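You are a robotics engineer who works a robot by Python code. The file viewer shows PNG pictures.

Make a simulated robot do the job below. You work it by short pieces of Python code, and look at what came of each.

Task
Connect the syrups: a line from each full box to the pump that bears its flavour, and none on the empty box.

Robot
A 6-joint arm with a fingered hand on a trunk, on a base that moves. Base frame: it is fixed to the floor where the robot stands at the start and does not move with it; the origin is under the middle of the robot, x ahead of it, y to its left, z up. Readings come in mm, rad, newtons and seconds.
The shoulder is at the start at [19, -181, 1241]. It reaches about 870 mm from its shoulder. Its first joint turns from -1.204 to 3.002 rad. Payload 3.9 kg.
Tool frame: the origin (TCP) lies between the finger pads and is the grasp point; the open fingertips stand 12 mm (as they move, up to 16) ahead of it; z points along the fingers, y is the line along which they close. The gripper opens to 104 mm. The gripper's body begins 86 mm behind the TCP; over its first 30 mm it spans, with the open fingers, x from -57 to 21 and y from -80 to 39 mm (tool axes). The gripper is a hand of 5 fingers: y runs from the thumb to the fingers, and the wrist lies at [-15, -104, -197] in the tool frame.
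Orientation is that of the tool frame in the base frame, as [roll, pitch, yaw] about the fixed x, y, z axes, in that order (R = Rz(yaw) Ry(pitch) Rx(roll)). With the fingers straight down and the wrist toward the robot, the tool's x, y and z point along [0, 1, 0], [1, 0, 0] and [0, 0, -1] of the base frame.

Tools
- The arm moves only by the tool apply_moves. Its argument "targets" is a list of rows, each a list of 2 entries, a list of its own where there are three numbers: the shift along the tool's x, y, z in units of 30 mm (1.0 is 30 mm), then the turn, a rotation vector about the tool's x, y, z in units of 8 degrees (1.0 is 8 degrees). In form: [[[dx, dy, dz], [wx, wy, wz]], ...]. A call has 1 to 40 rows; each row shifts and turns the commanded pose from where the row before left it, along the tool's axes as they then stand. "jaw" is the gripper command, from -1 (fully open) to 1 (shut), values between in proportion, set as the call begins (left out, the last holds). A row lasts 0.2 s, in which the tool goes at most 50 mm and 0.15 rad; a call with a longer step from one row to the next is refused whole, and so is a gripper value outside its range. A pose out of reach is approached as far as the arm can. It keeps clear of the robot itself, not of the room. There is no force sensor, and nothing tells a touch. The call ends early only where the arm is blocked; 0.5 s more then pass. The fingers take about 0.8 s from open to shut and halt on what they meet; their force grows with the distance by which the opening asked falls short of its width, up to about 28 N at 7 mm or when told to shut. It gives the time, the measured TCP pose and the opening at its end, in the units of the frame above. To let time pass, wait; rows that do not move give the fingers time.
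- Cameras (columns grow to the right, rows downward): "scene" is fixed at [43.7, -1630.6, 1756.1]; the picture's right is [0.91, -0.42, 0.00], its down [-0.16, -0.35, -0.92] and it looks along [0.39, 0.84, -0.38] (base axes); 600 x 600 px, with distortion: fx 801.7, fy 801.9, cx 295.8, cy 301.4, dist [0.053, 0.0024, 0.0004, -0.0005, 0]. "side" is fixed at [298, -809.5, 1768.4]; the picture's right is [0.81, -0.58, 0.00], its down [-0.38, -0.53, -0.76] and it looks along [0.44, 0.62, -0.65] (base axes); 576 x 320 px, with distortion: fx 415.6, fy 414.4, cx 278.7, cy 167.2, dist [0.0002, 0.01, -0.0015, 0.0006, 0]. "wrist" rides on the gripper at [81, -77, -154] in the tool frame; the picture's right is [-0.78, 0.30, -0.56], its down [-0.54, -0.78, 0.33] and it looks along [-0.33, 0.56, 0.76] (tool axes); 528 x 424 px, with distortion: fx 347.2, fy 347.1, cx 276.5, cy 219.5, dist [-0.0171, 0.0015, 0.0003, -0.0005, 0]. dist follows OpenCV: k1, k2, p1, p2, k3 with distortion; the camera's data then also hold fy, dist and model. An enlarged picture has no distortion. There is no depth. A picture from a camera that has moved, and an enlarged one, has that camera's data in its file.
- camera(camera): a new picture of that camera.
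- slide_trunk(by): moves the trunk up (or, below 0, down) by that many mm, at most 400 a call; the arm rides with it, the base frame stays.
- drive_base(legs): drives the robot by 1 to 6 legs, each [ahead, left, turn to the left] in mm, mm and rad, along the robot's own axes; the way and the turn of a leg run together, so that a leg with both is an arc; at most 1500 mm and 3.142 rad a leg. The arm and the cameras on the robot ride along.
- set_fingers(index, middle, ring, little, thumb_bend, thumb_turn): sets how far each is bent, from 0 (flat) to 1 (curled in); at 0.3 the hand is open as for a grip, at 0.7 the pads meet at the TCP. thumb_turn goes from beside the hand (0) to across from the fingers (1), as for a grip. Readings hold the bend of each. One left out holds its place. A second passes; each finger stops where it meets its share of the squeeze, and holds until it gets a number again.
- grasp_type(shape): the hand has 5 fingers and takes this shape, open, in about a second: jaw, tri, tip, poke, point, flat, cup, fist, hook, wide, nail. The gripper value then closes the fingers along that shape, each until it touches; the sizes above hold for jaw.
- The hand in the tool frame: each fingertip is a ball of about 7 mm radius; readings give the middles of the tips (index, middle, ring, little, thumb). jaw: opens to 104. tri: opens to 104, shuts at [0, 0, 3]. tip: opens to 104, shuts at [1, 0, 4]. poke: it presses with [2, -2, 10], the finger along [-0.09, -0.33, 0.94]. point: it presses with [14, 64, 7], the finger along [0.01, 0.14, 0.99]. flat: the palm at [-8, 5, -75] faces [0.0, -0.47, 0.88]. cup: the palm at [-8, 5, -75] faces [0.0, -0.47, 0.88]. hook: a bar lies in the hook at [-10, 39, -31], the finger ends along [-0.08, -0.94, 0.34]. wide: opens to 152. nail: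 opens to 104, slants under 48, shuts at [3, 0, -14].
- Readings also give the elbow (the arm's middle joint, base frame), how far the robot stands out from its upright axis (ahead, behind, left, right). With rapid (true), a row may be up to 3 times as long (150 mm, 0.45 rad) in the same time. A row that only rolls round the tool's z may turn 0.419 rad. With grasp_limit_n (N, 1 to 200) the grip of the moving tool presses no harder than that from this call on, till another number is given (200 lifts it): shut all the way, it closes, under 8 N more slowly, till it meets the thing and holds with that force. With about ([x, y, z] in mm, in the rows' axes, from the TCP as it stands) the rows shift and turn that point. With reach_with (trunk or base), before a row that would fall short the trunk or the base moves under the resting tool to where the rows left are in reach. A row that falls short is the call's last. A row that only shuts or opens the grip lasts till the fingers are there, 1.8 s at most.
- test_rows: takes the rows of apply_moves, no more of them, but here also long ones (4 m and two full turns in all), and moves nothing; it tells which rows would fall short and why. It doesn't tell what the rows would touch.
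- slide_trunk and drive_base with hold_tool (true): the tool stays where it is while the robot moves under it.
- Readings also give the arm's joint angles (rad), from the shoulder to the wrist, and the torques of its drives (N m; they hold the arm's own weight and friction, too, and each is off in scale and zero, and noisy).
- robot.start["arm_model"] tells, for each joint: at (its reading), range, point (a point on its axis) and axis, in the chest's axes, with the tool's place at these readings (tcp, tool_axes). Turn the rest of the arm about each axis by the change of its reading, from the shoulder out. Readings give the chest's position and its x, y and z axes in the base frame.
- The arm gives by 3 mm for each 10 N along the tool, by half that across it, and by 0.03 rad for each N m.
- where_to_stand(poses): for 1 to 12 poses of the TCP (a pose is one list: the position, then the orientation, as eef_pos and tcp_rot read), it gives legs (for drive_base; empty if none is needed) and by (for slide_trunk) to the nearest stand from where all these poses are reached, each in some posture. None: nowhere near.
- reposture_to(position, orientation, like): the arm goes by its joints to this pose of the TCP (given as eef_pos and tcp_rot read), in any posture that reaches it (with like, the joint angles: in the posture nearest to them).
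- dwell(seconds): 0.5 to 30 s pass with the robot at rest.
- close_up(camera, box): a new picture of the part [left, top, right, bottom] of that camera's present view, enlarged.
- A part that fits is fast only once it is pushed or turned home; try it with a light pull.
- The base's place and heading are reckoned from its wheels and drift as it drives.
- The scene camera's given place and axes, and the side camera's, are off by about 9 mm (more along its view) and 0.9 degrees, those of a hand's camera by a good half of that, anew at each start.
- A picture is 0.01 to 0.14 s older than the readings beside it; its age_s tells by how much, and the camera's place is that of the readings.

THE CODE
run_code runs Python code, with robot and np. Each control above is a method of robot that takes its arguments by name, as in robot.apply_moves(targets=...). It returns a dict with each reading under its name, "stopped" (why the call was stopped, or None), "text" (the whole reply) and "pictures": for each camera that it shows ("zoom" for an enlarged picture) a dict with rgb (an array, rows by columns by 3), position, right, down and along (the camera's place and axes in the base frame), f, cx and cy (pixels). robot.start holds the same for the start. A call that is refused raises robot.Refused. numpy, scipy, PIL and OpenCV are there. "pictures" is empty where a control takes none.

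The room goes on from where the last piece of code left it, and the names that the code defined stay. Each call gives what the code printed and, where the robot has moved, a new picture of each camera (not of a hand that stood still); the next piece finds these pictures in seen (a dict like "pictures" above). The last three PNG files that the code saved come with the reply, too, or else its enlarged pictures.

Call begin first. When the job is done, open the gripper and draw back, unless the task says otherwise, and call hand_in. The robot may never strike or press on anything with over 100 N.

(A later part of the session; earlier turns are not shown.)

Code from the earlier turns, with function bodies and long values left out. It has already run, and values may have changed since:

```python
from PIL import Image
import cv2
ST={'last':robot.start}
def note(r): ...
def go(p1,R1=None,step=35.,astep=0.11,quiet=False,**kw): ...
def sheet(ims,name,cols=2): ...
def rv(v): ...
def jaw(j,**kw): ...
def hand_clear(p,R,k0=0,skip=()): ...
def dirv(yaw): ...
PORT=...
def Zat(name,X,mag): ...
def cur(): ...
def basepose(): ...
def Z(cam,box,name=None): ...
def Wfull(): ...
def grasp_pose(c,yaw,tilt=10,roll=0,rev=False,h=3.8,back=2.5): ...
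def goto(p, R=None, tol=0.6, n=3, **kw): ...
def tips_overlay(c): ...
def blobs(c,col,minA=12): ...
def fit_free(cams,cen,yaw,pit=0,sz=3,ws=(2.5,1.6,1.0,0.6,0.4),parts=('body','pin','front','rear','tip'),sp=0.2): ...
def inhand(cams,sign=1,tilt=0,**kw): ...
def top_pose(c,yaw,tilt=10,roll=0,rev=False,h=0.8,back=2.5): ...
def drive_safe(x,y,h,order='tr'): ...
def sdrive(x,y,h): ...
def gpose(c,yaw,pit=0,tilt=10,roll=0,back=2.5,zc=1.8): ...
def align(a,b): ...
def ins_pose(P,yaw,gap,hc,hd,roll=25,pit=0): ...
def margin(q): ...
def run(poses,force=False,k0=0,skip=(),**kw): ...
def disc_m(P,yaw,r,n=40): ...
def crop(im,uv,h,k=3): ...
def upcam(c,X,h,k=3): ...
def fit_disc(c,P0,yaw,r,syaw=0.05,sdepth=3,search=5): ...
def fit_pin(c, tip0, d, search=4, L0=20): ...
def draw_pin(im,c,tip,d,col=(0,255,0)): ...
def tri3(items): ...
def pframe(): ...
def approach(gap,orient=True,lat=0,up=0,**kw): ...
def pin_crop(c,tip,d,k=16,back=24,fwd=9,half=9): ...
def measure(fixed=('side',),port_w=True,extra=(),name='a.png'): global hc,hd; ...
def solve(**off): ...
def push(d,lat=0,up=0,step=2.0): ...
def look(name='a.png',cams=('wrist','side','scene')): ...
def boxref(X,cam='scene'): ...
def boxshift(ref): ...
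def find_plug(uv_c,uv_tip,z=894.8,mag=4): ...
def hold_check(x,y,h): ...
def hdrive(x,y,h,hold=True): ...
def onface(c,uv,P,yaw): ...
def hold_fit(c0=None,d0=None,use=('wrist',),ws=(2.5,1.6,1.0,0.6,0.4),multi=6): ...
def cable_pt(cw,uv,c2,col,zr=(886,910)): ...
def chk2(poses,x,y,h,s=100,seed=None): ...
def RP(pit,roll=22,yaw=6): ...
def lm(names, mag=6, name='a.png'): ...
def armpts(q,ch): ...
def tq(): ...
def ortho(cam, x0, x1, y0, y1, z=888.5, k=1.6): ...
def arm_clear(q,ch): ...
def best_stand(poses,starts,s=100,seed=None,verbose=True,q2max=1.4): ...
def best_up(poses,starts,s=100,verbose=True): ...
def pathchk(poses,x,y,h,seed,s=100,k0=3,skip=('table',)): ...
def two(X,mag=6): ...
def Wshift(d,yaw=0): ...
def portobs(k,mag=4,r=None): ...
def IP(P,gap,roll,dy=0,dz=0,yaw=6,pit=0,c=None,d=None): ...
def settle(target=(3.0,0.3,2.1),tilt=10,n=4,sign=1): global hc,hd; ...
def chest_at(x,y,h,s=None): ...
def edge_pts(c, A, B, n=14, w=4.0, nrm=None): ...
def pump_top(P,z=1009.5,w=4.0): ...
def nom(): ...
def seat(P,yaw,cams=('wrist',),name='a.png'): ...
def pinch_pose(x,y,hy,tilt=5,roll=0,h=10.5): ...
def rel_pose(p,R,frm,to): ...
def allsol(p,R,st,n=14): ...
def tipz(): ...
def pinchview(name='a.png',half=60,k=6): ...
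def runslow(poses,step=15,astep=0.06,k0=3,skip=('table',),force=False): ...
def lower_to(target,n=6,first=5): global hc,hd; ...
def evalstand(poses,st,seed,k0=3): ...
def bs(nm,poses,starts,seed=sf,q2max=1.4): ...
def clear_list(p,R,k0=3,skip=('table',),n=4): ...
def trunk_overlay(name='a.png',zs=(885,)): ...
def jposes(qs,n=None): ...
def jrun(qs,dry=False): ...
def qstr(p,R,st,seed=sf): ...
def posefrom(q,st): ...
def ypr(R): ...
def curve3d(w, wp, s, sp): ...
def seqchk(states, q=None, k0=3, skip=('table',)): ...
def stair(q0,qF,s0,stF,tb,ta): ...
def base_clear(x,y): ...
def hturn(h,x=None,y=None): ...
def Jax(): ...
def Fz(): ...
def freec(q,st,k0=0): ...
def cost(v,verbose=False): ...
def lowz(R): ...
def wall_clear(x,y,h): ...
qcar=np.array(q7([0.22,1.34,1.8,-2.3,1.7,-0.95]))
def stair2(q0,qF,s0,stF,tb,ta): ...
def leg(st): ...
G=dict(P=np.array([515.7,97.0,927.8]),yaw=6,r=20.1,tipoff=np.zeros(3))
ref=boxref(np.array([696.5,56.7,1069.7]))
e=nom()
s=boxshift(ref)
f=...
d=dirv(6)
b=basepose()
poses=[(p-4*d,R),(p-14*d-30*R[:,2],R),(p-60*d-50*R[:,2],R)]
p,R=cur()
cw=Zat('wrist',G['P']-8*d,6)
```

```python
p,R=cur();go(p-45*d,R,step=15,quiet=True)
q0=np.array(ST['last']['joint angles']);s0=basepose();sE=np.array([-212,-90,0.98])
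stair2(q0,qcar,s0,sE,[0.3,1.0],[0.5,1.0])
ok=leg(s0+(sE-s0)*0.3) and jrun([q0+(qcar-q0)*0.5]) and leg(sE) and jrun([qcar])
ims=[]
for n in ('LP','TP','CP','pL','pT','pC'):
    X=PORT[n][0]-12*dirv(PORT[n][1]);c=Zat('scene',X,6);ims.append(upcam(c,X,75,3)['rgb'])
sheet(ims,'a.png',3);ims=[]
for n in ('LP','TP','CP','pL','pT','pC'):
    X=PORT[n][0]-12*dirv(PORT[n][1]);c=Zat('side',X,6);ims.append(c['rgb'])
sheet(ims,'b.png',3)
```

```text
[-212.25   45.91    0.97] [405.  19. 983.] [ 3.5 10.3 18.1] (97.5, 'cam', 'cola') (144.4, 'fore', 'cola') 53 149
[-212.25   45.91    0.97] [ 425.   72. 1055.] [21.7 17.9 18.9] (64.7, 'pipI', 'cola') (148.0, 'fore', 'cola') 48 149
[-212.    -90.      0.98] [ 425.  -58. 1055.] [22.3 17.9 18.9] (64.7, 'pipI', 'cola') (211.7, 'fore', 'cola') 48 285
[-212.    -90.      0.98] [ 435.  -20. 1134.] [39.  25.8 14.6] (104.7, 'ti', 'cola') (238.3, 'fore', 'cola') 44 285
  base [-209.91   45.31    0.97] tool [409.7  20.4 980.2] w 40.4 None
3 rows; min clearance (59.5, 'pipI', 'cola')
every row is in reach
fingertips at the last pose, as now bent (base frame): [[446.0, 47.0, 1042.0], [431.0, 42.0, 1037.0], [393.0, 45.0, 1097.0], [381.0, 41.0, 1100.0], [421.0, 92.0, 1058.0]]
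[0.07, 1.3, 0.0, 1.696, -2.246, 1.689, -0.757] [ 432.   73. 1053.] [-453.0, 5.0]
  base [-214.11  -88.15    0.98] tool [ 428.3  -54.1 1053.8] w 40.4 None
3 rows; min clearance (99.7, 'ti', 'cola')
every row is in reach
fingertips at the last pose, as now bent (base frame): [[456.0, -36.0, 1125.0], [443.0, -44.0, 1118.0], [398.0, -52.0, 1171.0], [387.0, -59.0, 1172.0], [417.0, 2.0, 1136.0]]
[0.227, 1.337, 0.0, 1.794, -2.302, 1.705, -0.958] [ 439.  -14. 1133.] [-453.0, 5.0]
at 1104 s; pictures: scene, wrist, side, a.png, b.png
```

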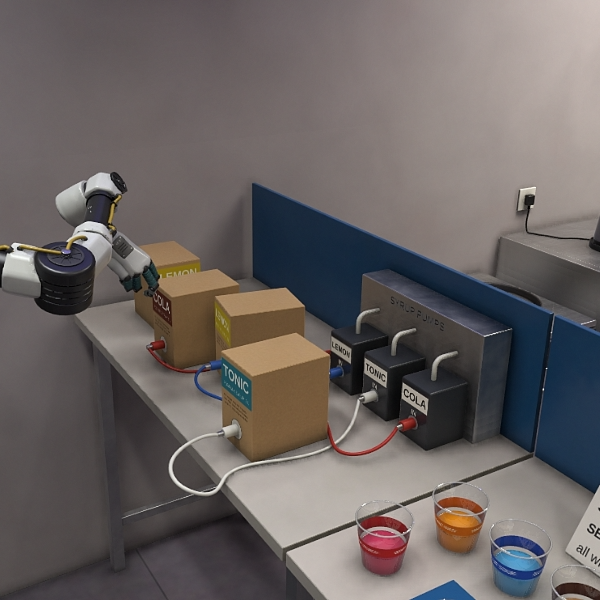

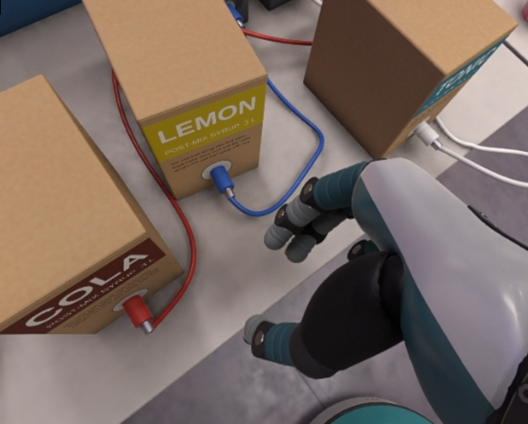

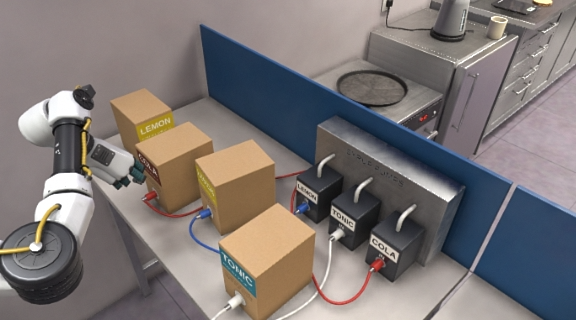

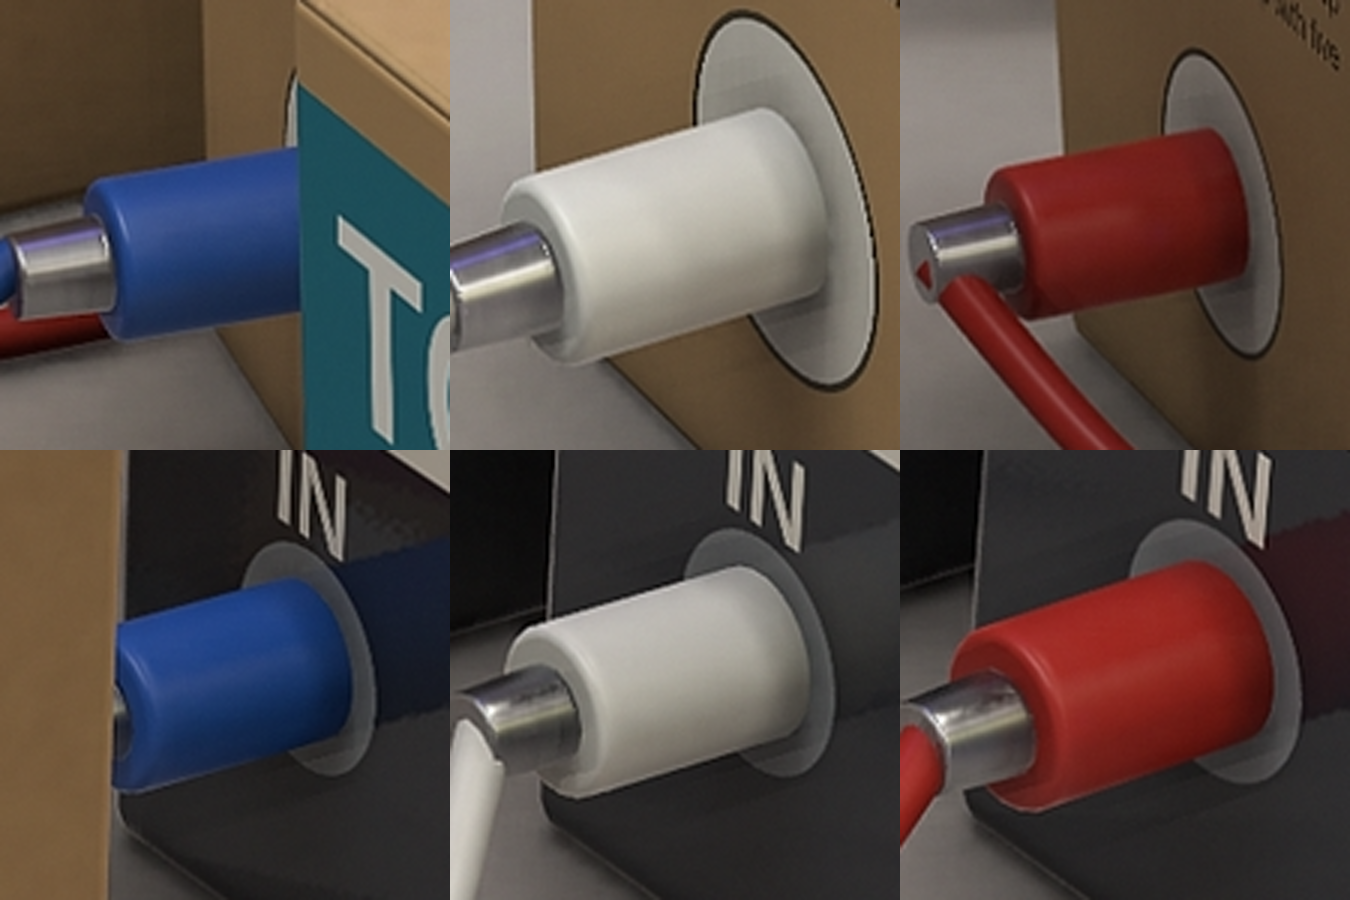

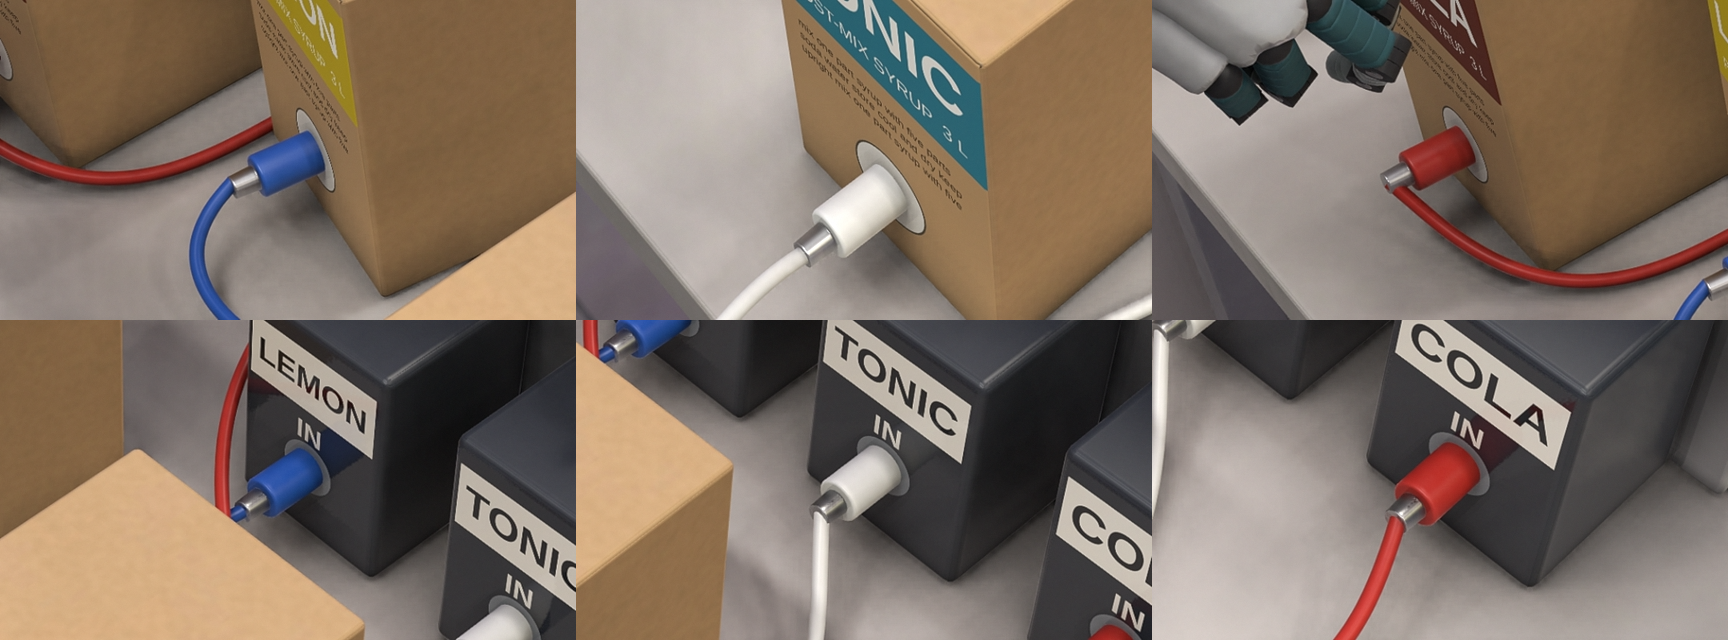

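```python
jaw(-1.0,grasp_limit_n=200)
b=basepose()
if drive_safe(-230,-200,0.7): leg([-230,-200,0.7])
note(robot.dwell(seconds=4))
p,R=cur();print(p.round(),clear_list(p,R,0,(),3))
a=robot.start['pictures']['scene']['rgb'];bb=robot.camera(camera='scene')['pictures']['scene']['rgb']
a2=robot.start['pictures']['side']['rgb'];b2=robot.camera(camera='side')['pictures']['side']['rgb']
df=np.clip(np.abs(a.astype(int)-bb.astype(int))*3,0,255).astype(np.uint8)
df2=np.clip(np.abs(a2.astype(int)-b2.astype(int))*3,0,255).astype(np.uint8)
sheet([a,bb,df,a2,b2,df2],'a.png',3)
ims=[]
for n in ('LP','TP','CP','pL','pT','pC'):
    X=PORT[n][0]-12*dirv(PORT[n][1]);c=Zat('side',X,6);ims.append(upcam(c,X,80,2)['rgb'])
sheet(ims,'b.png',3)
```

```text
jaw -1.0 w 97.8 [0.31, 0.3, 0.95, 0.96, 0.33, 0.98] [[9.2, 56.4, 3.6], [-8.3, 59.2, 4.0], [-25.0, -6.9, -55.8], [-35.6, -7.6, -61.7], [0.0, -59.2, 2.4]]
drive check [(99.5, 'pipI', 'tonic'), (277.2, 'el', 'tonic')] 282
  base [-226.   -201.19    0.71] tool [ 417.8 -305.7 1133.5] w 97.8 None
[ 419. -304. 1133.] [(112, 'ti', 'tonic'), (235, 'tm', 'table'), (263, 'tt', 'lemon')]
at 1117 s; pictures: scene, wrist, side, a.png, b.png
```

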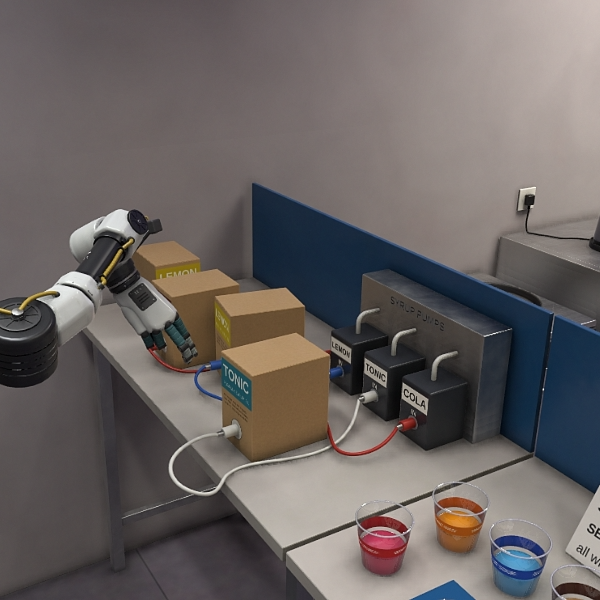

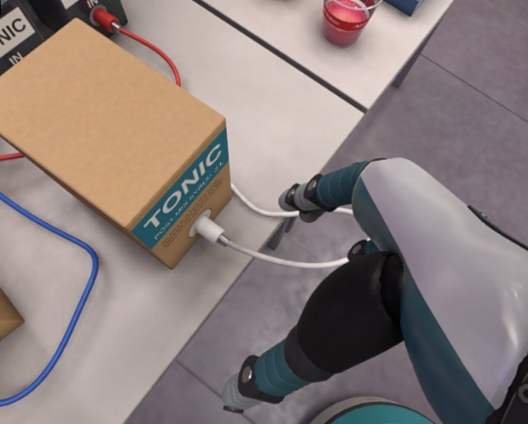

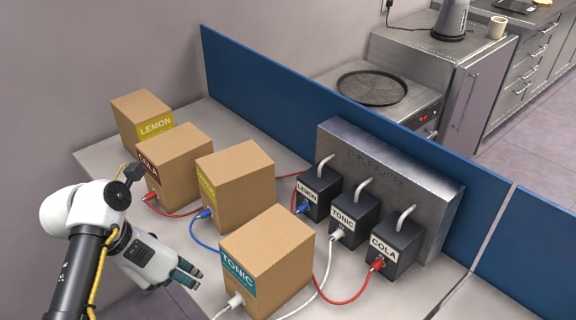

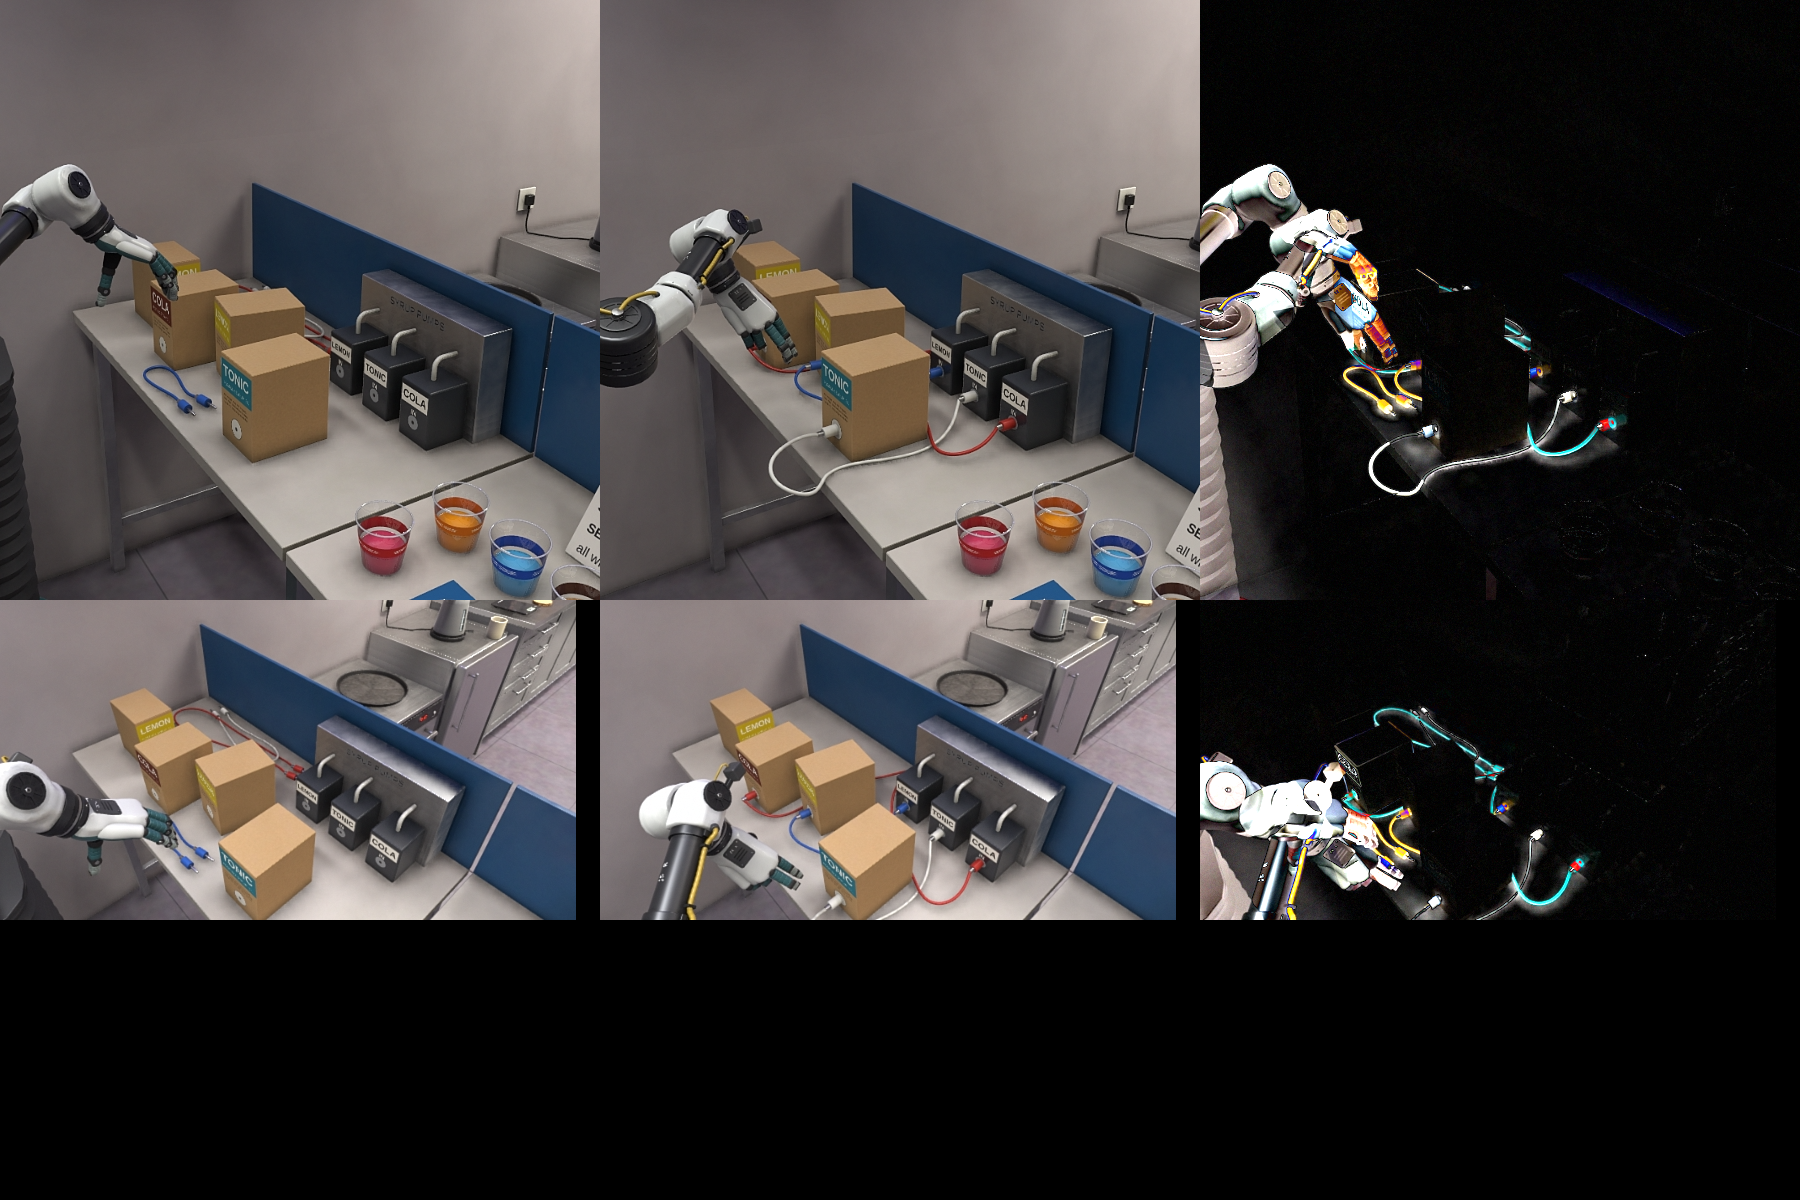

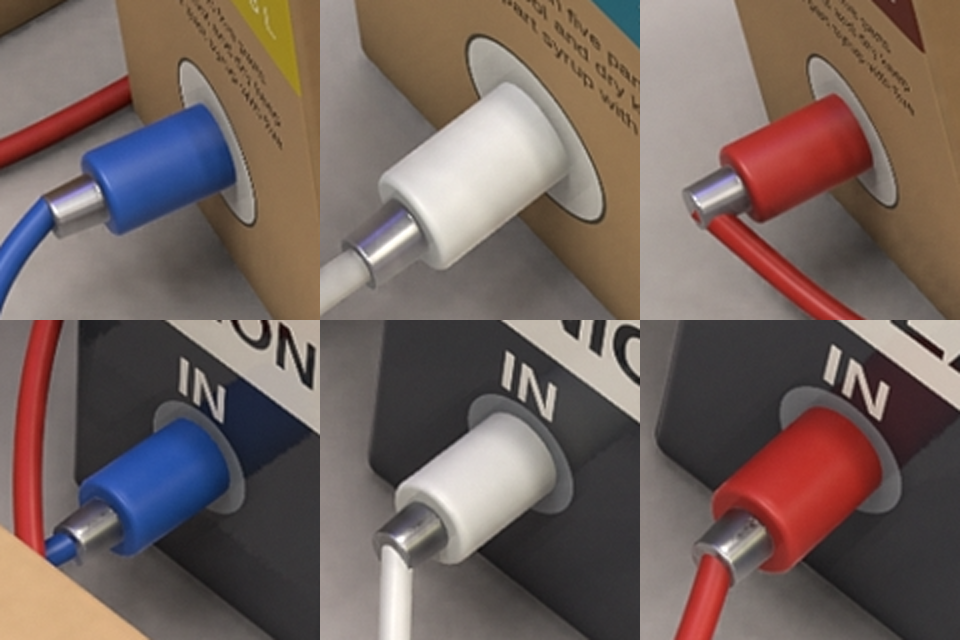

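```python
b=basepose()
if drive_safe(b[0],b[1],0.3): leg([b[0],b[1],0.3])
p,R=cur();print(p.round(),clear_list(p,R,0,(),3),ST['last']['grip_width'])
```

```text
drive check [(111.8, 'ti', 'tonic'), (308.6, 'fore', 'tonic')] 394
  base [-230.2  -201.25    0.31] tool [ 325.6 -548.4 1133.2] w 97.8 None
[ 326. -548. 1133.] [(261, 'tt', 'tonic'), (281, 'ti', 'table'), (297, 'pipI', 'cups')] 97.8
at 1120 s; pictures: scene, wrist, side
```

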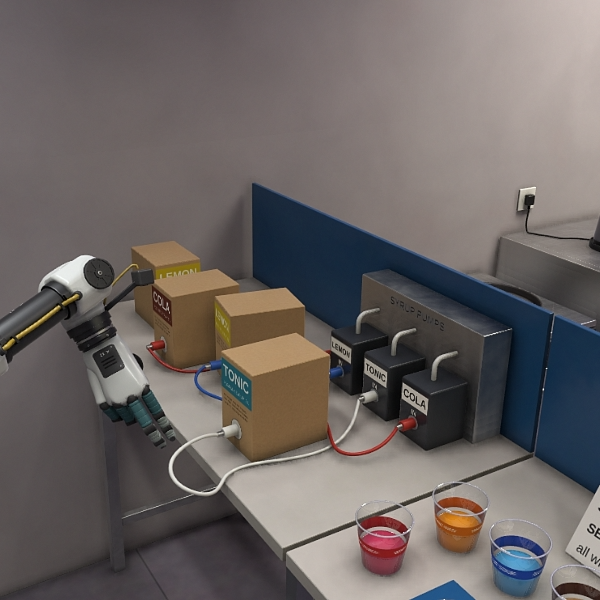

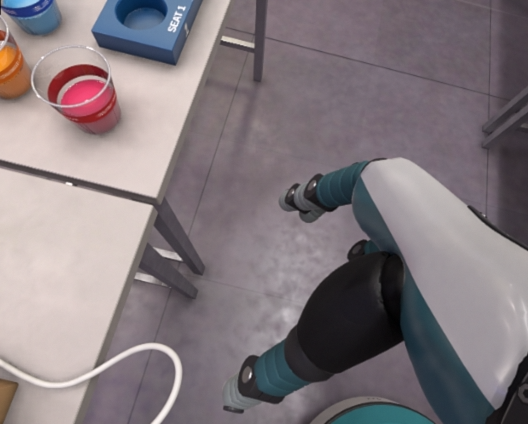

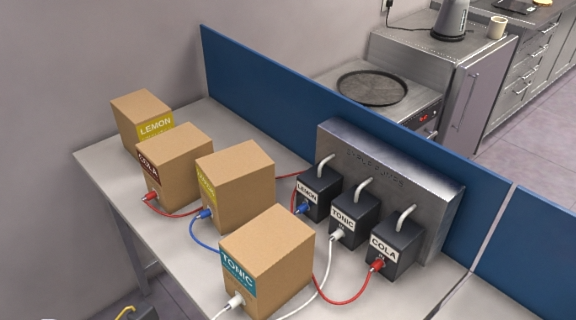

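Request:
hand_in()

```text
Handed in.
```

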